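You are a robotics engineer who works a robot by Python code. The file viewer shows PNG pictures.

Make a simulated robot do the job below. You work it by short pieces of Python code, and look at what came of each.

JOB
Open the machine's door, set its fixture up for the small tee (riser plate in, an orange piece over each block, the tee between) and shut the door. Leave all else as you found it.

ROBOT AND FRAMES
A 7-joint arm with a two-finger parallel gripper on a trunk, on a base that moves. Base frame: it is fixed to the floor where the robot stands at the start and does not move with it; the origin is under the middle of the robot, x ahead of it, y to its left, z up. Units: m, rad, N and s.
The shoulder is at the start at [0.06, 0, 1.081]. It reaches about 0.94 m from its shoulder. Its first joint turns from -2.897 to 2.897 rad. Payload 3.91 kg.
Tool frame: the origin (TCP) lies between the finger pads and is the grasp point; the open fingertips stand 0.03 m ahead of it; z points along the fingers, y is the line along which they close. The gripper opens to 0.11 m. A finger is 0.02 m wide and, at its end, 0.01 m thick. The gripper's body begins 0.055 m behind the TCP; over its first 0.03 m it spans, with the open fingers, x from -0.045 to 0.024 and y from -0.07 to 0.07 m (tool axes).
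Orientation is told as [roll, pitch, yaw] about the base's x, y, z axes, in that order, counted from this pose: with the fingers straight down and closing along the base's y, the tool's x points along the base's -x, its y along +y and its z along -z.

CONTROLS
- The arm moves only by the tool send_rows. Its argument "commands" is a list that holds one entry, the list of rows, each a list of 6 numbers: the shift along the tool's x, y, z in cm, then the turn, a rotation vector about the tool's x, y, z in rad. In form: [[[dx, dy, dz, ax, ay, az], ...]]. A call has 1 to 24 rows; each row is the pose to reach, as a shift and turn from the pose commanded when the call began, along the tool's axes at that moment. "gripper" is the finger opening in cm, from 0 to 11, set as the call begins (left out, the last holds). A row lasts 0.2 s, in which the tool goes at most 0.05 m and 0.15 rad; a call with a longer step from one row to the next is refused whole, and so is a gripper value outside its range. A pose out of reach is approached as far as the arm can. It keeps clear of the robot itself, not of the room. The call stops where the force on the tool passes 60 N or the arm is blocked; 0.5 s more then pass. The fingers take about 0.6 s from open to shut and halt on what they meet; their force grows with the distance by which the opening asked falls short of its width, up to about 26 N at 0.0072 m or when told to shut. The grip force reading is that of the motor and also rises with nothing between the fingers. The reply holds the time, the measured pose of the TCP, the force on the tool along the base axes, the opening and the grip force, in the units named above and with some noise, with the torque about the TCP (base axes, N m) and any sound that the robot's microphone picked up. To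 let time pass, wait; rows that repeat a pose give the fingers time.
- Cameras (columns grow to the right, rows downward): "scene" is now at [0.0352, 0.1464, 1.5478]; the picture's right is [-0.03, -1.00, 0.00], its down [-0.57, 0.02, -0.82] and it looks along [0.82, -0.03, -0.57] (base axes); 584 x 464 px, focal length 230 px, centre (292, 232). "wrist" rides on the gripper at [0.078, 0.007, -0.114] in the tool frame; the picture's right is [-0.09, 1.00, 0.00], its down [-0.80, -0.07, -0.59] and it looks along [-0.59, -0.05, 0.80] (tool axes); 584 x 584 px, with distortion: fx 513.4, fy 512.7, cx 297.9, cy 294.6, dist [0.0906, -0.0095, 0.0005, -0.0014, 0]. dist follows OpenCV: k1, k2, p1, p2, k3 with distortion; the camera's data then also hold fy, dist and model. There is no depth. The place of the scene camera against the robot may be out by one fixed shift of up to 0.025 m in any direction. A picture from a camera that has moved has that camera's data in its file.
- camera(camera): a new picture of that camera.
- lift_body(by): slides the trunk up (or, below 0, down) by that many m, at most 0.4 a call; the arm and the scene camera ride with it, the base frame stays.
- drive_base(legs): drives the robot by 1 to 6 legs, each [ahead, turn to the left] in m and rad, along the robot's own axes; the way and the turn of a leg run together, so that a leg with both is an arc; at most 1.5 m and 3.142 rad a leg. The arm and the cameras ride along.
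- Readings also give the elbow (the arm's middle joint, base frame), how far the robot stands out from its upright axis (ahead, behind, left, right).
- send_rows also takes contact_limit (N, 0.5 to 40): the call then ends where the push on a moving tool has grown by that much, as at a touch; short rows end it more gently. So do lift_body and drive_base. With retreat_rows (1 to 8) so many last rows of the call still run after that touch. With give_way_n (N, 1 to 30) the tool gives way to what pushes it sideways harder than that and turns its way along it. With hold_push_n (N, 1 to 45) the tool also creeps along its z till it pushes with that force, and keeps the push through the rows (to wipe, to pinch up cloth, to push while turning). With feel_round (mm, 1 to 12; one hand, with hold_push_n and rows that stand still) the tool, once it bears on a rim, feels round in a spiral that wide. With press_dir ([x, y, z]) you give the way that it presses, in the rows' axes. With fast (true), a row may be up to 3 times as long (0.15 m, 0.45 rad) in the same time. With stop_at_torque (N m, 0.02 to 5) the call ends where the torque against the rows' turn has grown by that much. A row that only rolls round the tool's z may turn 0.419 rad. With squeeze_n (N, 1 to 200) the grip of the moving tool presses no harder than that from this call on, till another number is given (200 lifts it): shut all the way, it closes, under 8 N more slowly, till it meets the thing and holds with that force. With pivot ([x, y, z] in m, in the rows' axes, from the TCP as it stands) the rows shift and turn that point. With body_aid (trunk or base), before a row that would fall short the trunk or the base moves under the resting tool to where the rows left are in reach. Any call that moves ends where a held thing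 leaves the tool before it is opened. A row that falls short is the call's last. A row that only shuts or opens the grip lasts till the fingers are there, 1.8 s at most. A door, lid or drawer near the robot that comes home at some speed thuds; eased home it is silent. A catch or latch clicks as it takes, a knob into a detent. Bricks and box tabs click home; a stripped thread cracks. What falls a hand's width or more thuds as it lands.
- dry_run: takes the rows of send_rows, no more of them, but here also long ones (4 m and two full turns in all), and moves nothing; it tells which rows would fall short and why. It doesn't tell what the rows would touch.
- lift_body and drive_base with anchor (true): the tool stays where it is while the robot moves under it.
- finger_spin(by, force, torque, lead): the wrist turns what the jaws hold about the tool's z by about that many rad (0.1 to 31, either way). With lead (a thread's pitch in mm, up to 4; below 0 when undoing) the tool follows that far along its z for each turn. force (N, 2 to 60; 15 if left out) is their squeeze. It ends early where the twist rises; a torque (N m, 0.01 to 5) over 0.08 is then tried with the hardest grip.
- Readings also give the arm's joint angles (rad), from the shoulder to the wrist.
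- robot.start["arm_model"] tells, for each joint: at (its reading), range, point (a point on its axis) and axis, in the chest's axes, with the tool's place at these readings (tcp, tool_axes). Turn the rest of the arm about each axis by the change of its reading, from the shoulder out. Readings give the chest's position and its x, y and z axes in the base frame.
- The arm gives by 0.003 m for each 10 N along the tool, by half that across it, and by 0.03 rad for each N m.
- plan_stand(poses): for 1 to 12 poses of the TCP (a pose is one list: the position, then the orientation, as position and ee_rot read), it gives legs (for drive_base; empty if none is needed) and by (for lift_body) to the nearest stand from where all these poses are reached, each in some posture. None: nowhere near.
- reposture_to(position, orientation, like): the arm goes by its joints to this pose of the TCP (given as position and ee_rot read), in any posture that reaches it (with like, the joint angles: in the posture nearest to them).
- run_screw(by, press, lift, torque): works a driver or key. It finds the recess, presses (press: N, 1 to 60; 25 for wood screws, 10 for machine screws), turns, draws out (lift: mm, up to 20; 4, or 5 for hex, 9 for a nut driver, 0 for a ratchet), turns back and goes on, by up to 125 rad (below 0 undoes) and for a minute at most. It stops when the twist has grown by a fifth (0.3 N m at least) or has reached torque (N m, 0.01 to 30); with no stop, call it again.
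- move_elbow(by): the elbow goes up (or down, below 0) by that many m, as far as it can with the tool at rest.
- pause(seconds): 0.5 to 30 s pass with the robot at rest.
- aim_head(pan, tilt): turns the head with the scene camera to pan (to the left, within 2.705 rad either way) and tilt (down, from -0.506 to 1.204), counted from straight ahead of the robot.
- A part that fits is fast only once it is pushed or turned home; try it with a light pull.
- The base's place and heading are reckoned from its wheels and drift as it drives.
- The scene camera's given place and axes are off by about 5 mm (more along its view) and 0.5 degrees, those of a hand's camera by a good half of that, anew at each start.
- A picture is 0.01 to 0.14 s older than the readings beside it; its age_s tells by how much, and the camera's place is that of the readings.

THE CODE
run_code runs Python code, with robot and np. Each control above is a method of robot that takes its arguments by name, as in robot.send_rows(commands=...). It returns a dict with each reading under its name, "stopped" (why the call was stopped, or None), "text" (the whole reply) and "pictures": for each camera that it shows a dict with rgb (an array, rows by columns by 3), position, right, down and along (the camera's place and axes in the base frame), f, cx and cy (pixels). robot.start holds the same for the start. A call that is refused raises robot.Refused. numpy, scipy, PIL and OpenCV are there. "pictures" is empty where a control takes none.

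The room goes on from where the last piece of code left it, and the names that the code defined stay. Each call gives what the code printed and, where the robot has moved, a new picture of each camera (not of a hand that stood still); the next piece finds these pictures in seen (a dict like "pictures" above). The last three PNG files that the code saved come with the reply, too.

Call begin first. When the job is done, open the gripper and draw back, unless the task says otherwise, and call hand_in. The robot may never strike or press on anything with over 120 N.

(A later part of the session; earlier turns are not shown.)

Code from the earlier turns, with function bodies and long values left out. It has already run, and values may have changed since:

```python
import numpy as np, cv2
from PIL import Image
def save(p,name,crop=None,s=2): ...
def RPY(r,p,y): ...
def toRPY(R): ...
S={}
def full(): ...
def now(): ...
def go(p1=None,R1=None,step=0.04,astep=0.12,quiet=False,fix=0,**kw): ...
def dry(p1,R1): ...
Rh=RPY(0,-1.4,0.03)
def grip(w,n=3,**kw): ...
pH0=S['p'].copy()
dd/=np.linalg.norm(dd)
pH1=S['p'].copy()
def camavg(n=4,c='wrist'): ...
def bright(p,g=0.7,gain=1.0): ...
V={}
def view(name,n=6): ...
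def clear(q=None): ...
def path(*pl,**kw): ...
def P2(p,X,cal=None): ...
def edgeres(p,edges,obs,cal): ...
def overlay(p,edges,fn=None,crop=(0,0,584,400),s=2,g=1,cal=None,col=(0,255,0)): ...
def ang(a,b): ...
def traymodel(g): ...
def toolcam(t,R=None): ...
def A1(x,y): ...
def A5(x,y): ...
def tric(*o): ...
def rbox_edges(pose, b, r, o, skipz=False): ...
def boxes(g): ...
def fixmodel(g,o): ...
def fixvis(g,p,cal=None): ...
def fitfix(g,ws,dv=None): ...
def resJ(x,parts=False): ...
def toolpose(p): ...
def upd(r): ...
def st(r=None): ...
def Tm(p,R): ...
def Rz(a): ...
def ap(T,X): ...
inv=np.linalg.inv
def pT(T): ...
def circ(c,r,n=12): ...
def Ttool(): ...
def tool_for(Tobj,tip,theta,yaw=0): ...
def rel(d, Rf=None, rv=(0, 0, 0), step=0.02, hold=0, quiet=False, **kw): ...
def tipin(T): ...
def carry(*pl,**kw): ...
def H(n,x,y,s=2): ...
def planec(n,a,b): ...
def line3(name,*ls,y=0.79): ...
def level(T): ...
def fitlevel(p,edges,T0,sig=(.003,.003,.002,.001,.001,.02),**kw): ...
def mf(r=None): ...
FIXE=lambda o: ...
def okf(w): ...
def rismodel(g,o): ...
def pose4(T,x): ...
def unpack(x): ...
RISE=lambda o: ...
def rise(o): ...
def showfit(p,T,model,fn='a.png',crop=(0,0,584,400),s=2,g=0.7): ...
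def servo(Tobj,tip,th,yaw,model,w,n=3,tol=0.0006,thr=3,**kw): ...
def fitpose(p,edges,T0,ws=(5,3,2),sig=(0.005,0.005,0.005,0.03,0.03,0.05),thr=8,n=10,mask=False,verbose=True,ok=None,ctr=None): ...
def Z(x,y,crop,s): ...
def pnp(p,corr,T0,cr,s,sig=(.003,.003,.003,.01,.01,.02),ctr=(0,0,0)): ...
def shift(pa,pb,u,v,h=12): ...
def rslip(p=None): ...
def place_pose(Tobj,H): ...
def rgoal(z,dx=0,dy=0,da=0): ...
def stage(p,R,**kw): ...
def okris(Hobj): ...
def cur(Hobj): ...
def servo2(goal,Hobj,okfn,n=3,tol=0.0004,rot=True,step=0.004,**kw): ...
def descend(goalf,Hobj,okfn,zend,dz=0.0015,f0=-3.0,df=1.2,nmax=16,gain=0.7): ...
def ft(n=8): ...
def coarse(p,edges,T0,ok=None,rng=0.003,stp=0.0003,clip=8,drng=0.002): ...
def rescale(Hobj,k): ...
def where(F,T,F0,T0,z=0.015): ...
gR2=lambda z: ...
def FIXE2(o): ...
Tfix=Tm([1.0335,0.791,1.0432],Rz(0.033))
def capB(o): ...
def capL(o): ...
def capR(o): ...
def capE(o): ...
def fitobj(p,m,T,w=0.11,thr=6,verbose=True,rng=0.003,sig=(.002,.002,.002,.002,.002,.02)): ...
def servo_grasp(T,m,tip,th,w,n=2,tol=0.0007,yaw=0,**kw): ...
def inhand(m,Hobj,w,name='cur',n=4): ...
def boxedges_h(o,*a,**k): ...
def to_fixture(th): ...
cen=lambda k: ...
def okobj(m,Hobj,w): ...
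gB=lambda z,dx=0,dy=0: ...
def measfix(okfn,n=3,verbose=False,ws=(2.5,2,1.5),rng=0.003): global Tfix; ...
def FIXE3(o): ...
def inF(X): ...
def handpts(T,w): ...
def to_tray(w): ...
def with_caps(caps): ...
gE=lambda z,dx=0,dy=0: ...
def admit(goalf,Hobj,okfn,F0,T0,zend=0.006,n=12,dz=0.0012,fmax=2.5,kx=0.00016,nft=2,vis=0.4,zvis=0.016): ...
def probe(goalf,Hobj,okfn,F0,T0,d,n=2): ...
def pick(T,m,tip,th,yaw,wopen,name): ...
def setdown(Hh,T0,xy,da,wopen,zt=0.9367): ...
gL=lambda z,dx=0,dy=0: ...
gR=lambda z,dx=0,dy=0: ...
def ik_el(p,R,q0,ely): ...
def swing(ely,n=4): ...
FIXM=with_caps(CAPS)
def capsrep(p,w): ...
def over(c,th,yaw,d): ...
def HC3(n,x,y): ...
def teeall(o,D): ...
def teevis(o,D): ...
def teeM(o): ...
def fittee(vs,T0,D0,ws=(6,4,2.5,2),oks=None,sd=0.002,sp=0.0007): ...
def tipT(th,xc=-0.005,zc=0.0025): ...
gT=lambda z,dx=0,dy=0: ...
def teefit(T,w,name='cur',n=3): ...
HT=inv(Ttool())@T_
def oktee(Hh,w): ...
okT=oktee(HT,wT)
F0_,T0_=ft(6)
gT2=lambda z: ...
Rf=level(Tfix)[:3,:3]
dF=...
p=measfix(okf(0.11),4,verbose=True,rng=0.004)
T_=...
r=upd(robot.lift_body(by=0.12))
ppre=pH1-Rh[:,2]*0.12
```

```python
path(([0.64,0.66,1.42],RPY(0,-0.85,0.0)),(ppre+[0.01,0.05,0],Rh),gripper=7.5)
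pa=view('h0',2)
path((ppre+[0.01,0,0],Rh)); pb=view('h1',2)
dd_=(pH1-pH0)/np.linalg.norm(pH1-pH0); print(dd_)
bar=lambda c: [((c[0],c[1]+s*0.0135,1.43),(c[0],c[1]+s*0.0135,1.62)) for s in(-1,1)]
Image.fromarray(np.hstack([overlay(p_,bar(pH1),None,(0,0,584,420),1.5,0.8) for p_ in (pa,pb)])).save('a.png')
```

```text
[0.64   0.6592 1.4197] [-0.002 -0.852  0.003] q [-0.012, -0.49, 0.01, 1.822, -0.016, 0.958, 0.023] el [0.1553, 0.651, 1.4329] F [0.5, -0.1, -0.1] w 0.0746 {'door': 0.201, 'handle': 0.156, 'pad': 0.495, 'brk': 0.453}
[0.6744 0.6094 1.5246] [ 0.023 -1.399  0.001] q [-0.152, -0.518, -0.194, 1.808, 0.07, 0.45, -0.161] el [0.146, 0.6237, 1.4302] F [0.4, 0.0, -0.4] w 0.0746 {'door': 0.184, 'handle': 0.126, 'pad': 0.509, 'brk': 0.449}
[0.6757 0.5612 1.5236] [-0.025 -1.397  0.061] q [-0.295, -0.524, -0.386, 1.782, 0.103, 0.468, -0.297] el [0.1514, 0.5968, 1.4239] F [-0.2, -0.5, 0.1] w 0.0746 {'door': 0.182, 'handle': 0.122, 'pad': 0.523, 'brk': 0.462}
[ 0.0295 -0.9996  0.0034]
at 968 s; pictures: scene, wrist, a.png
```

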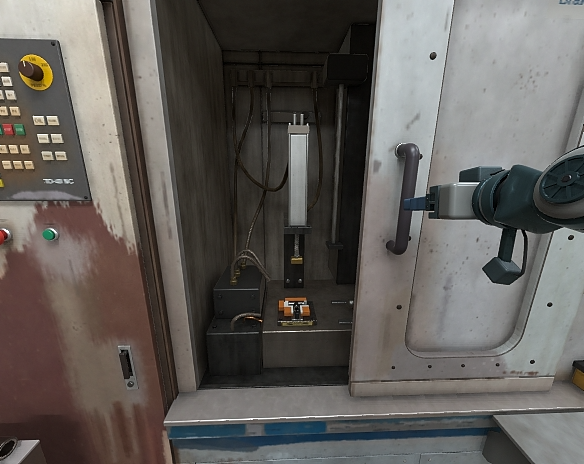

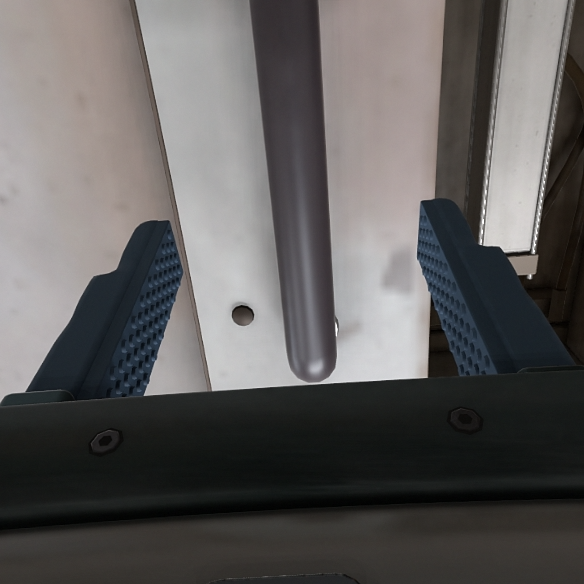

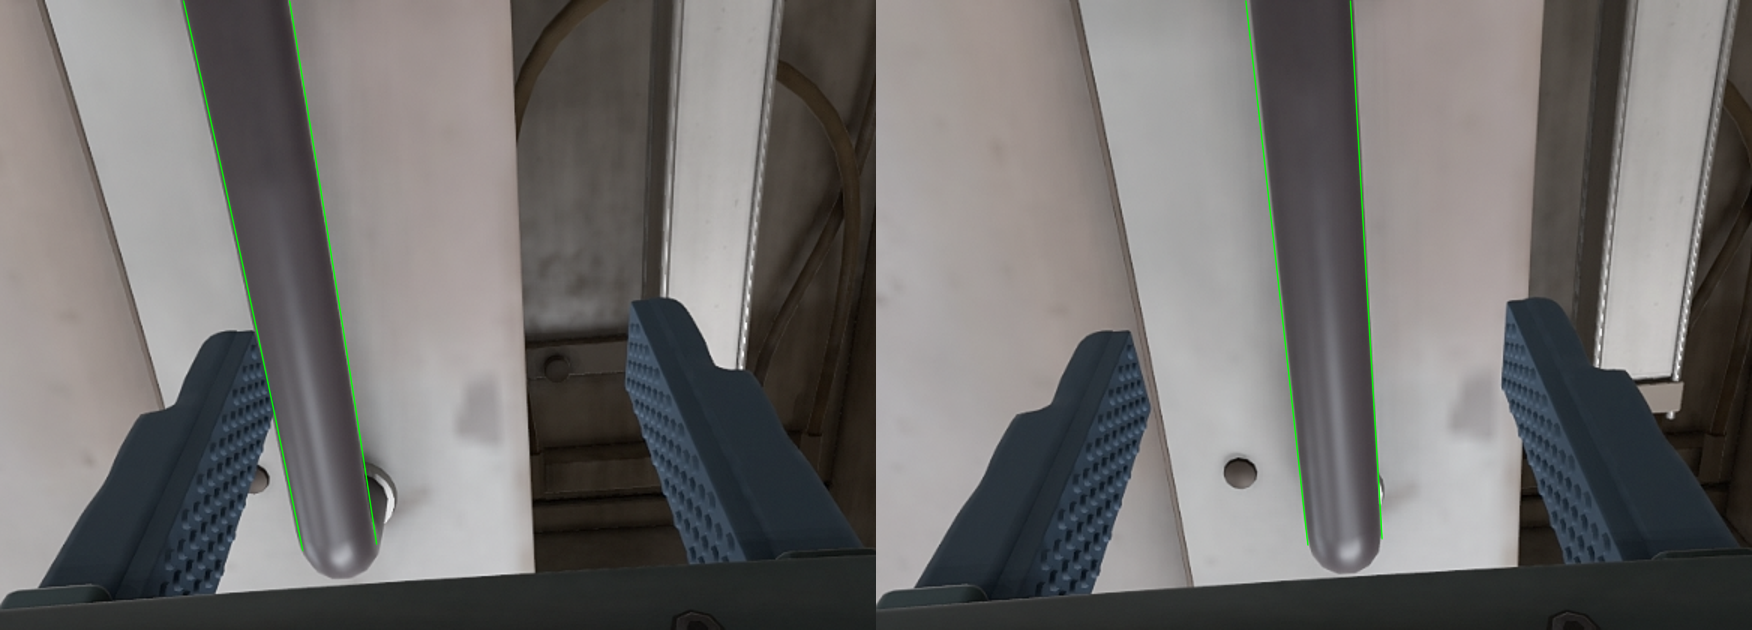

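```python
dry(pH0+[0,0.02,0],Rh)
r=go(pH1-Rh[:,2]*0.04,Rh,step=0.02)
r=go(pH1,Rh,step=0.005,contact_limit=6)
grip(0,5); F_,T_=ft(2); print(F_,T_); full()
```

```text
every row is in reach
t 969.3 p [0.7442 0.563  1.5064] rpy [-0.022 -1.397  0.055] F [0.1, 0.4, 0.0] T [0.03, 0.0, -0.03] w 0.0746 gf 0.0 stop None
t 971.4 p [0.7812 0.5606 1.5025] rpy [ 0.008 -1.404  0.021] F [-0.4, -0.1, 0.5] T [-0.04, 0.01, -0.02] w 0.0746 gf 0.1 stop None
t 973.4 p [0.7826 0.5641 1.5025] rpy [-0.005 -1.403  0.037] F [-0.8, 4.8, 0.2] T [0.08, 0.22, -0.1] w 0.027 gf 26.2 stop None
  >> mean force: [-0.46, 2.89, 0.06]
[-0.69   5.11   0.235] [ 0.     0.13  -0.085]
q [-0.522, -0.295, -0.609, 1.679, 0.227, 0.326, -0.396] elbow [0.241, 0.5932, 1.4495] base [0.2393, 0.6528, -0.004] trunk [-0.525, 0.085] chest [0.2403, 0.6553, 1.0828] out [0.574, 0.252, 0.258, 0.258]
at 974 s; pictures: scene, wrist
```

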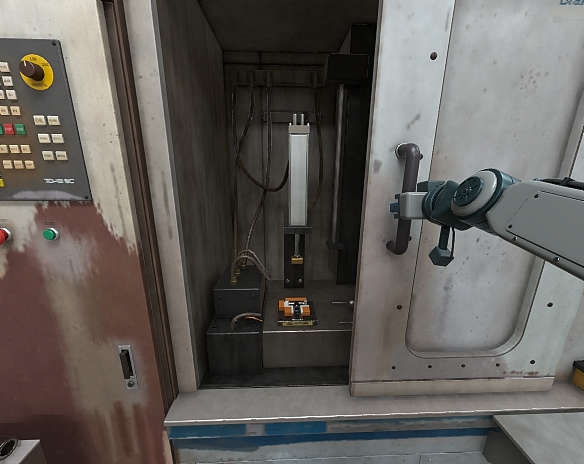

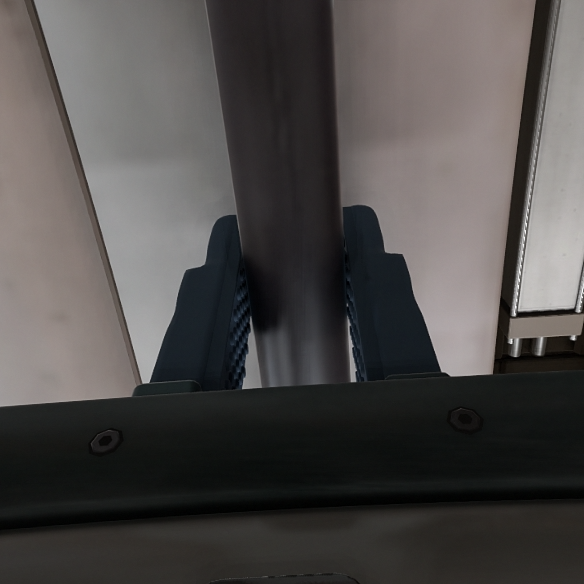

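```python
for L_ in (0.06,0.14,0.14):
    r=rel(-dd_*L_,step=0.008); full()
    if r['stopped'] or abs(r['contact_force'][0])>12 or abs(r['contact_force'][1])>30: break
```

```text
t 976.5 p [0.7817 0.6132 1.5023] rpy [-0.002 -1.406  0.019] F [1.0, -11.0, 2.2] T [-0.12, 0.01, -0.22] w 0.027 gf 25.6 stop None
q [-0.267, -0.278, -0.293, 1.714, 0.077, 0.29, -0.161] elbow [0.2346, 0.6259, 1.4539] base [0.2393, 0.6528, -0.004] trunk [-0.525, 0.085] chest [0.2399, 0.6534, 1.0824] out [0.572, 0.252, 0.258, 0.258]
t 980.5 p [0.7756 0.7502 1.5019] rpy [ 0.005 -1.401  0.007] F [2.5, -13.5, 1.5] T [-0.12, 0.03, -0.23] w 0.027 gf 25.8 stop None
q [0.312, -0.281, 0.471, 1.693, -0.323, 0.33, 0.45] elbow [0.236, 0.6926, 1.4513] base [0.2394, 0.6528, -0.004] trunk [-0.525, 0.085] chest [0.2402, 0.653, 1.0825] out [0.567, 0.252, 0.258, 0.258]
t 984.5 p [0.7711 0.8901 1.5033] rpy [-0.006 -1.402  0.017] F [2.2, -15.2, 3.9] T [-0.16, 0.15, -0.27] w 0.027 gf 25.5 stop None
q [0.827, -0.304, 1.194, 1.525, -0.586, 0.497, 0.873] elbow [0.2585, 0.7514, 1.4441] base [0.2394, 0.6528, -0.004] trunk [-0.525, 0.085] chest [0.239, 0.6519, 1.0819] out [0.562, 0.252, 0.295, 0.258]
at 984 s; pictures: scene, wrist
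```

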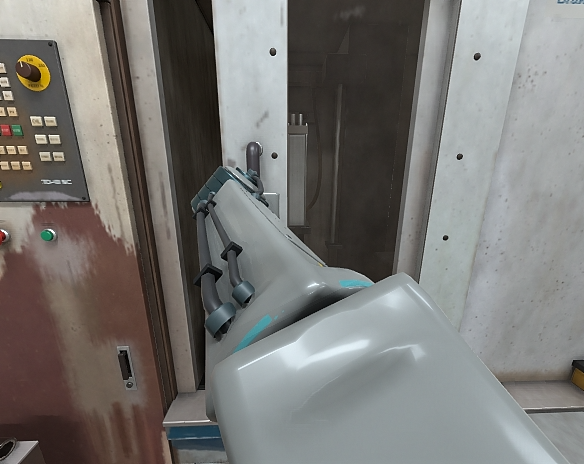

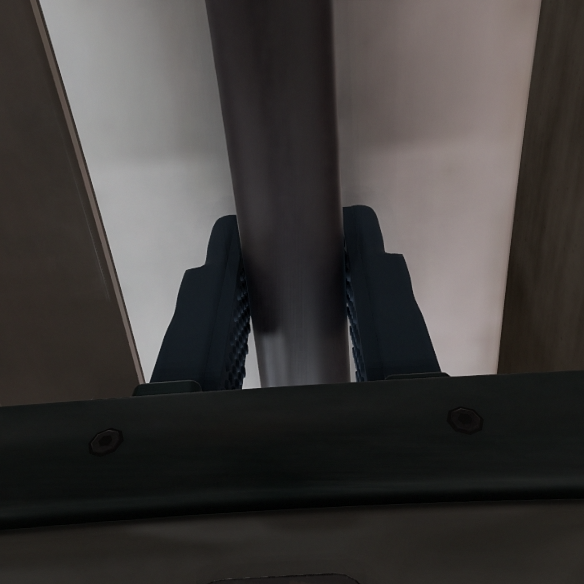

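```python
dry(S['p']-dd_*0.16,S['R'])
r=rel(-dd_*0.06,step=0.006); full()
if not r['stopped'] and abs(r['contact_force'][1])<25:
    r=rel(-dd_*0.055,step=0.005); full()
```

```text
every row is in reach
t 987.1 p [0.7685 0.948  1.5031] rpy [ 0.015 -1.399 -0.005] F [0.9, -16.8, 2.2] T [-0.16, 0.07, -0.27] w 0.0269 gf 26.3 stop None
q [1.075, -0.358, 1.482, 1.407, -0.559, 0.578, 0.916] elbow [0.2733, 0.7866, 1.4372] base [0.2393, 0.6528, -0.004] trunk [-0.525, 0.085] chest [0.239, 0.6519, 1.082] out [0.56, 0.252, 0.354, 0.258]
t 989.7 p [0.7678 1.0038 1.5033] rpy [ 0.002 -1.398  0.006] F [2.9, -15.4, -0.2] T [-0.13, 0.16, -0.25] w 0.0269 gf 26.2 stop None
q [1.264, -0.435, 1.684, 1.264, -0.497, 0.661, 0.923] elbow [0.2866, 0.8242, 1.4217] base [0.2393, 0.6527, -0.004] trunk [-0.525, 0.085] chest [0.2393, 0.6521, 1.0824] out [0.557, 0.252, 0.41, 0.258]
at 990 s; pictures: scene, wrist
```

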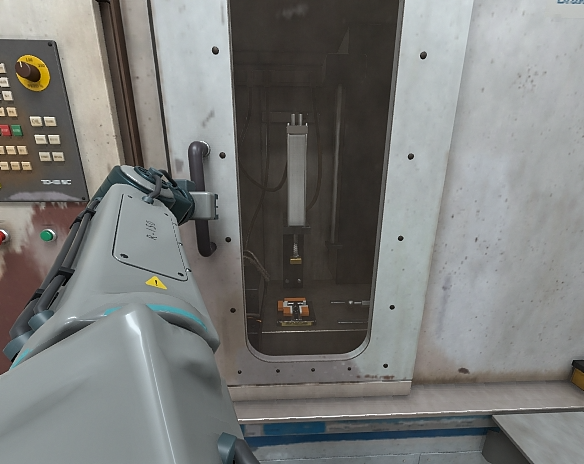

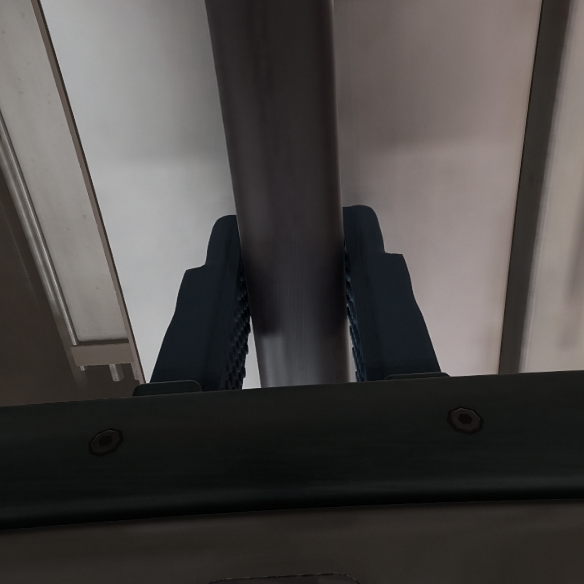

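```python
for k in range(14):
    r=rel(-dd_*0.004,step=0.002,hold=2,quiet=True); F_=mf()
    print(k,S['p'].round(4),F_,r['stopped'],r['grip_width'],r['chest position'],[l for l in r['text'].split('\n') if 'sound' in l.lower() or 'click' in l or 'thud' in l])
    if r['stopped'] or F_[1]<-22: break
```

```text
0 [0.7677 1.0055 1.5024] [  1.31 -19.01   0.37] None 0.0269 [0.2391, 0.6514, 1.0824] []
1 [0.7673 1.0121 1.5032] [  1.92 -18.87  -0.13] None 0.0269 [0.2392, 0.6514, 1.0823] []
2 [0.7676 1.0155 1.5031] [ -0.49 -18.69  -0.13] None 0.0269 [0.239, 0.6516, 1.0823] []
3 [0.766  1.0174 1.5031] [  1.69 -19.73  -0.3 ] None 0.0269 [0.2392, 0.6514, 1.0823] []
4 [0.7671 1.0223 1.5036] [  1.4  -19.7    0.03] None 0.0269 [0.2391, 0.6514, 1.0823] []
5 [0.7671 1.0274 1.5035] [  1.23 -18.58   0.38] None 0.0269 [0.2393, 0.6516, 1.0823] []
6 [0.7672 1.0323 1.5041] [  1.49 -18.81   0.27] None 0.0269 [0.2393, 0.6516, 1.0823] []
7 [0.7669 1.0338 1.5045] [  2.61 -20.3   -0.25] None 0.0269 [0.2408, 0.6524, 1.0835] []
8 [0.7669 1.0337 1.5046] [  0.03 -26.6    0.16] None 0.0269 [0.2408, 0.65, 1.0827] []
at 1000 s; pictures: scene, wrist
```

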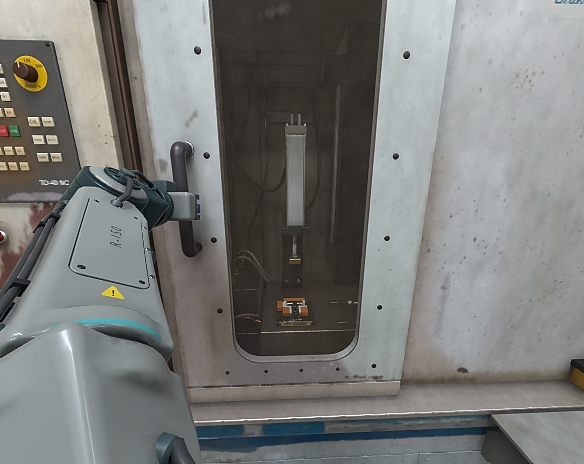

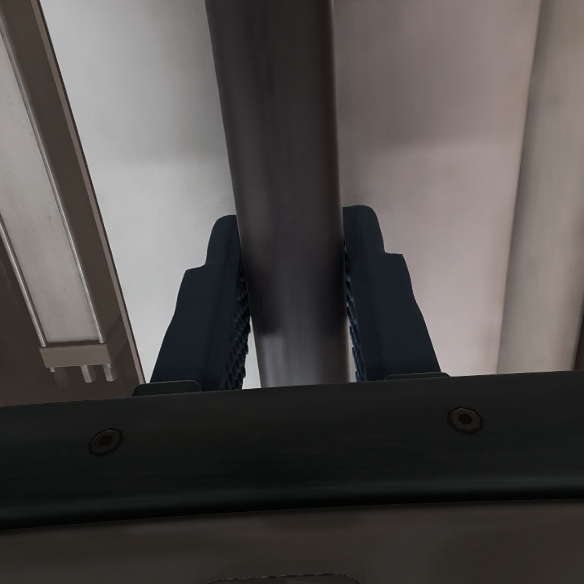

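```python
for k in range(10):
    r=rel(dd_*(0.004 if mf()[1]<-10 else 0.002),step=0.002,hold=2,quiet=True); F_=mf(); print(k,S['p'].round(4),F_)
    if F_[1]>-3.5: break
grip(7.5,5)
r=rel(-S['R'][:,2]*0.05,step=0.005,contact_limit=6)
r=rel(-S['R'][:,2]*0.05,step=0.02)
pc=view('h2',2); full()
overlay(pc,bar(np.array([0.7675,1.0337])),'a.png',(0,0,584,420),1.5,0.8);
```

```text
0 [0.7669 1.0338 1.5045] [  3.42 -20.64  -0.24]
1 [0.767  1.0339 1.5031] [  3.91 -14.91   0.66]
2 [0.7668 1.0344 1.5026] [ 5.54 -8.76 -0.08]
3 [0.766  1.0348 1.5019] [ 4.7  -5.3   3.51]
4 [0.766  1.0347 1.5019] [ 4.78 -3.01  1.46]
t 1006.5 p [0.7656 1.0352 1.5054] rpy [-0.008 -1.405  0.029] F [-0.4, -0.4, 0.2] T [0.01, -0.03, -0.01] w 0.0753 gf 0.2 stop None
  >> mean force: [0.04, -0.38, -0.91]
t 1009.1 p [0.7127 1.0339 1.5091] rpy [ 0.006 -1.406  0.024] F [-0.5, 1.1, -0.1] T [0.0, -0.02, -0.01] w 0.0753 gf 0.0 stop None
t 1010.6 p [0.6654 1.0309 1.518 ] rpy [-0.001 -1.405  0.03 ] F [-0.4, 0.0, 0.1] T [0.0, -0.01, 0.01] w 0.0753 gf 0.2 stop None
q [0.841, -0.311, 1.618, 1.328, -0.852, 0.897, 1.147] elbow [0.2495, 0.768, 1.4397] base [0.2393, 0.6527, -0.004] trunk [-0.525, 0.085] chest [0.2392, 0.6538, 1.083] out [0.456, 0.252, 0.433, 0.258]
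at 1011 s; pictures: scene, wrist, a.png
```

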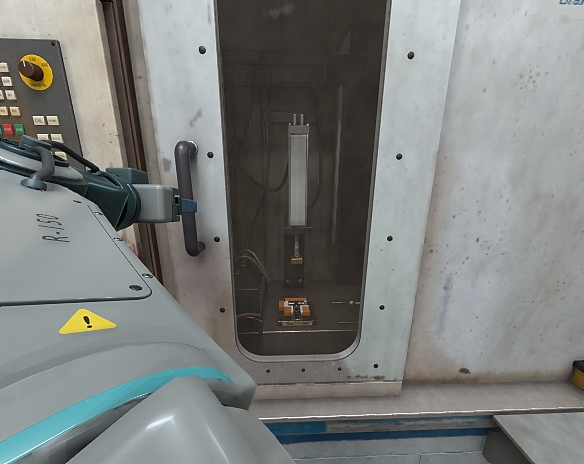

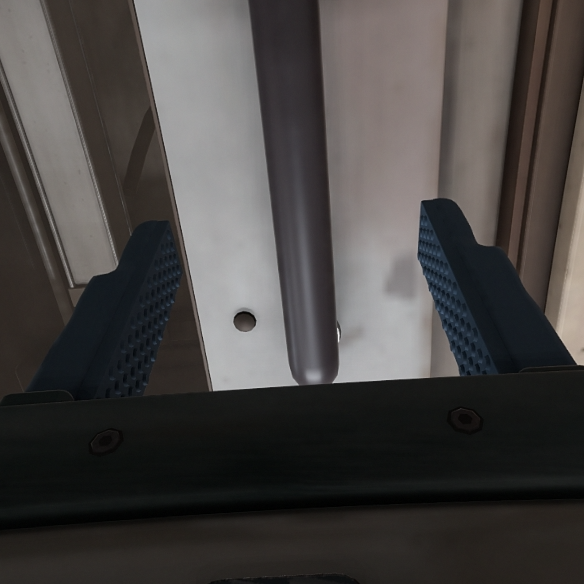

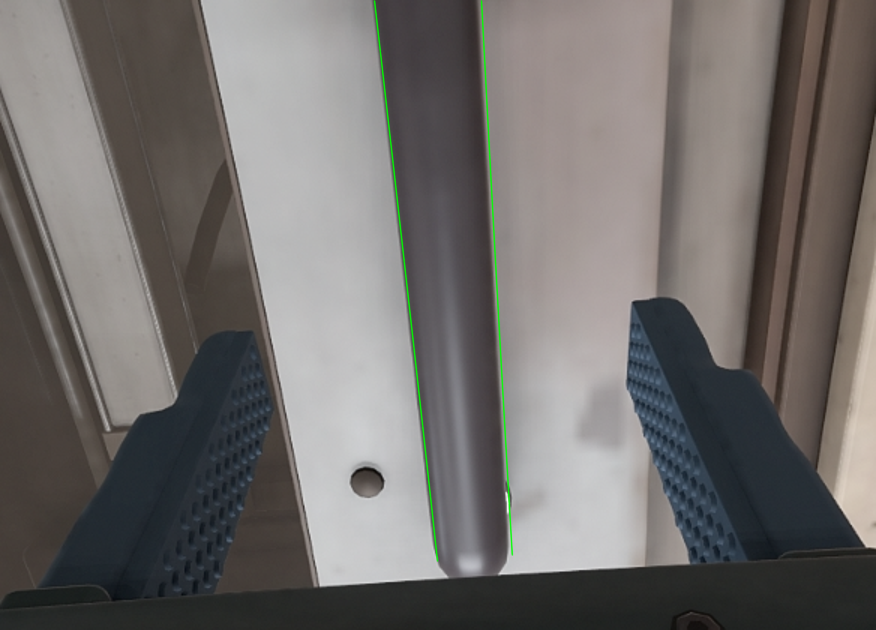

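```python
path(([0.66,0.80,1.48],RPY(0,-1.2,0.03)),([0.69,0.78,1.33],RPY(0,-0.45,0.03)),gripper=11,step=0.03,astep=0.1)
p=view('fin2',6); u=P2(p,ap(Tfix,np.array([[0.07,0,0.02]])))[0]; print(u)
save(bright(p,0.7),'a.png',crop=(int(u[0]-90),int(u[1]-70),int(u[0]+90),int(u[1]+70)),s=5)
path(([0.58,0.50,1.22],RPY(0,-0.2,-0.3)),step=0.03)
robot.aim_head(pan=0.15,tilt=0.3); robot.pause(seconds=3); now(); full()
ps=camavg(4,'scene'); save(ps,'b.png',s=2)
```

```text
[0.6561 0.8068 1.4822] [ 0.008 -1.204  0.023] q [-0.094, -0.45, 0.342, 1.765, -0.442, 0.719, 0.625] el [0.1647, 0.654, 1.4375] F [-0.1, 0.2, 0.8] w 0.11 {'door': 0.247, 'handle': 0.241, 'pad': 0.492, 'brk': 0.446}
[0.6923 0.7757 1.3282] [ 0.004 -0.45   0.027] q [-0.192, -0.164, 0.154, 1.7, -0.117, 1.175, 0.339] el [0.2739, 0.6544, 1.4603] F [0.2, -0.2, 0.5] w 0.11 {'door': 0.167, 'handle': 0.171, 'pad': 0.397, 'brk': 0.369}
[316.9643 254.9864]
[0.5806 0.5017 1.2211] [-0.003 -0.197 -0.296] q [0.054, -0.312, -0.354, 2.066, -0.096, 1.175, -0.082] el [0.2176, 0.6441, 1.4535] F [-1.2, 0.7, 0.2] w 0.11 {'door': 0.212, 'handle': 0.171, 'pad': 0.547, 'brk': 0.514}
q [0.054, -0.314, -0.353, 2.066, -0.096, 1.175, -0.08] elbow [0.2176, 0.6441, 1.4535] base [0.2393, 0.6527, -0.004] trunk [-0.525, 0.085] chest [0.2392, 0.6536, 1.083] out [0.376, 0.252, 0.258, 0.258]
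at 1023 s; pictures: scene, wrist, a.png, b.png
```

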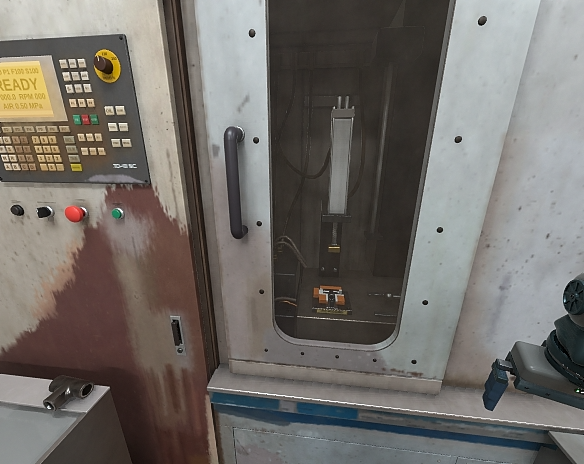

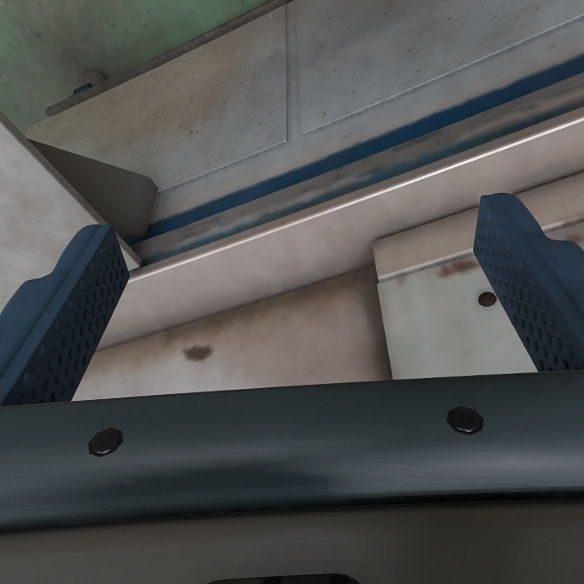

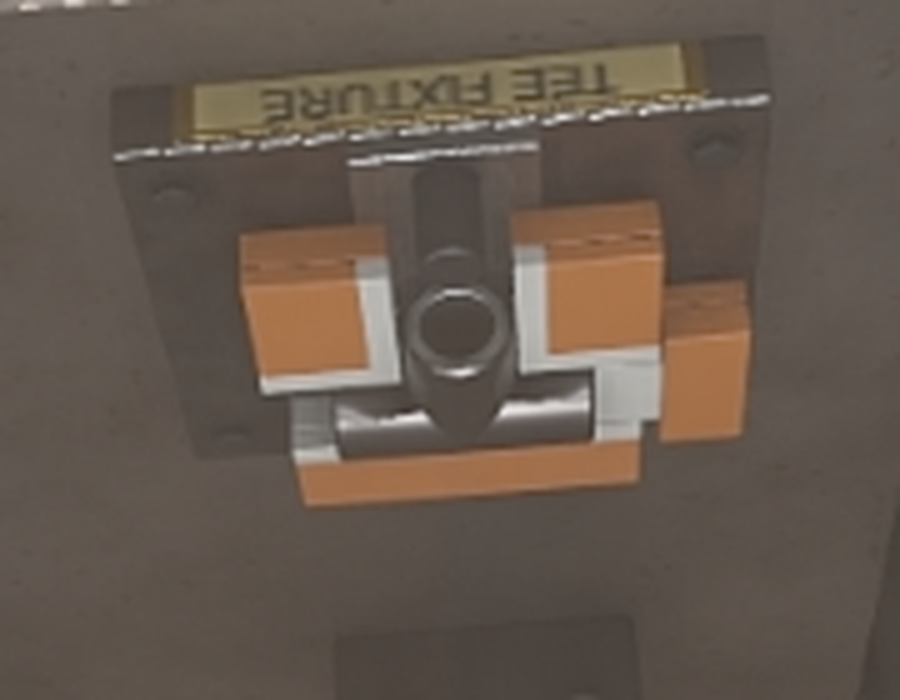

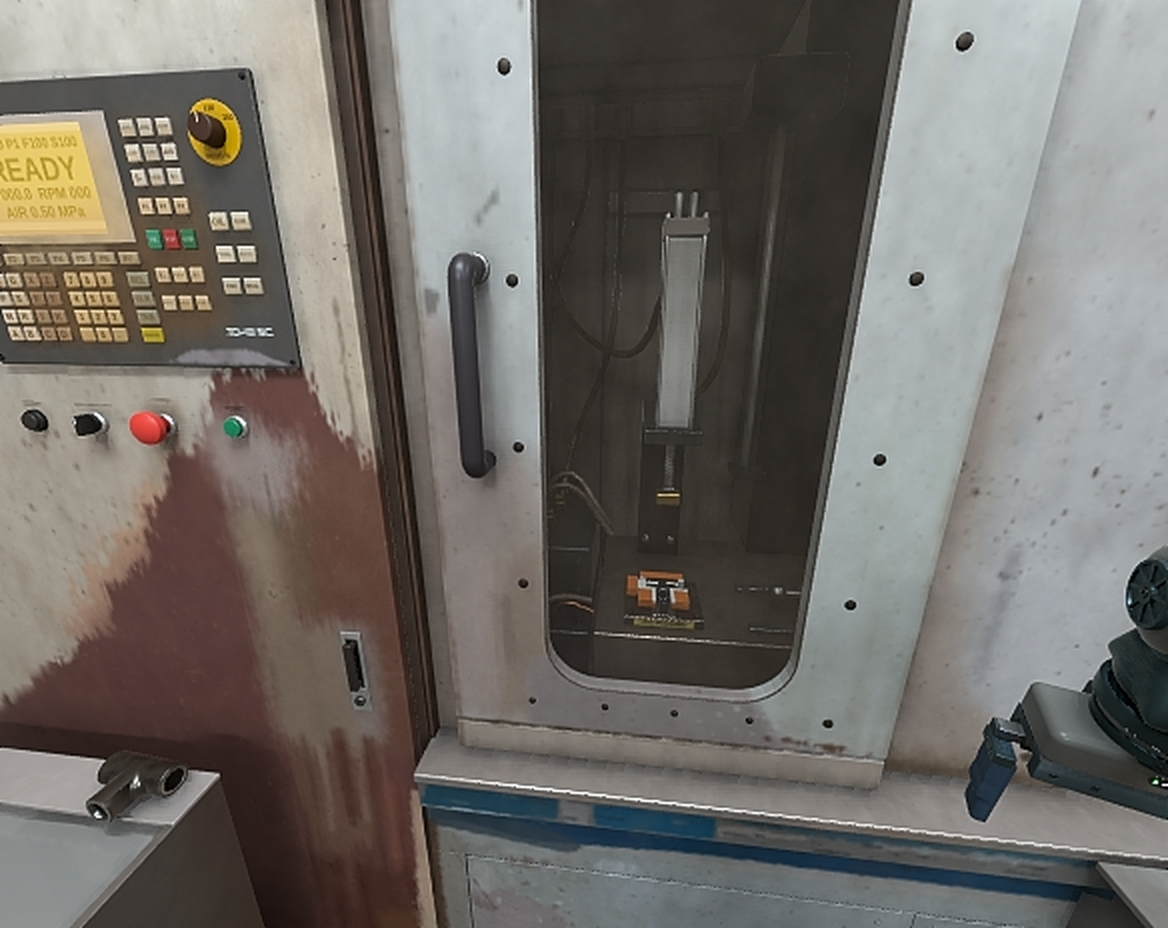

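Request:
hand_in()

```text
Handed in.
```

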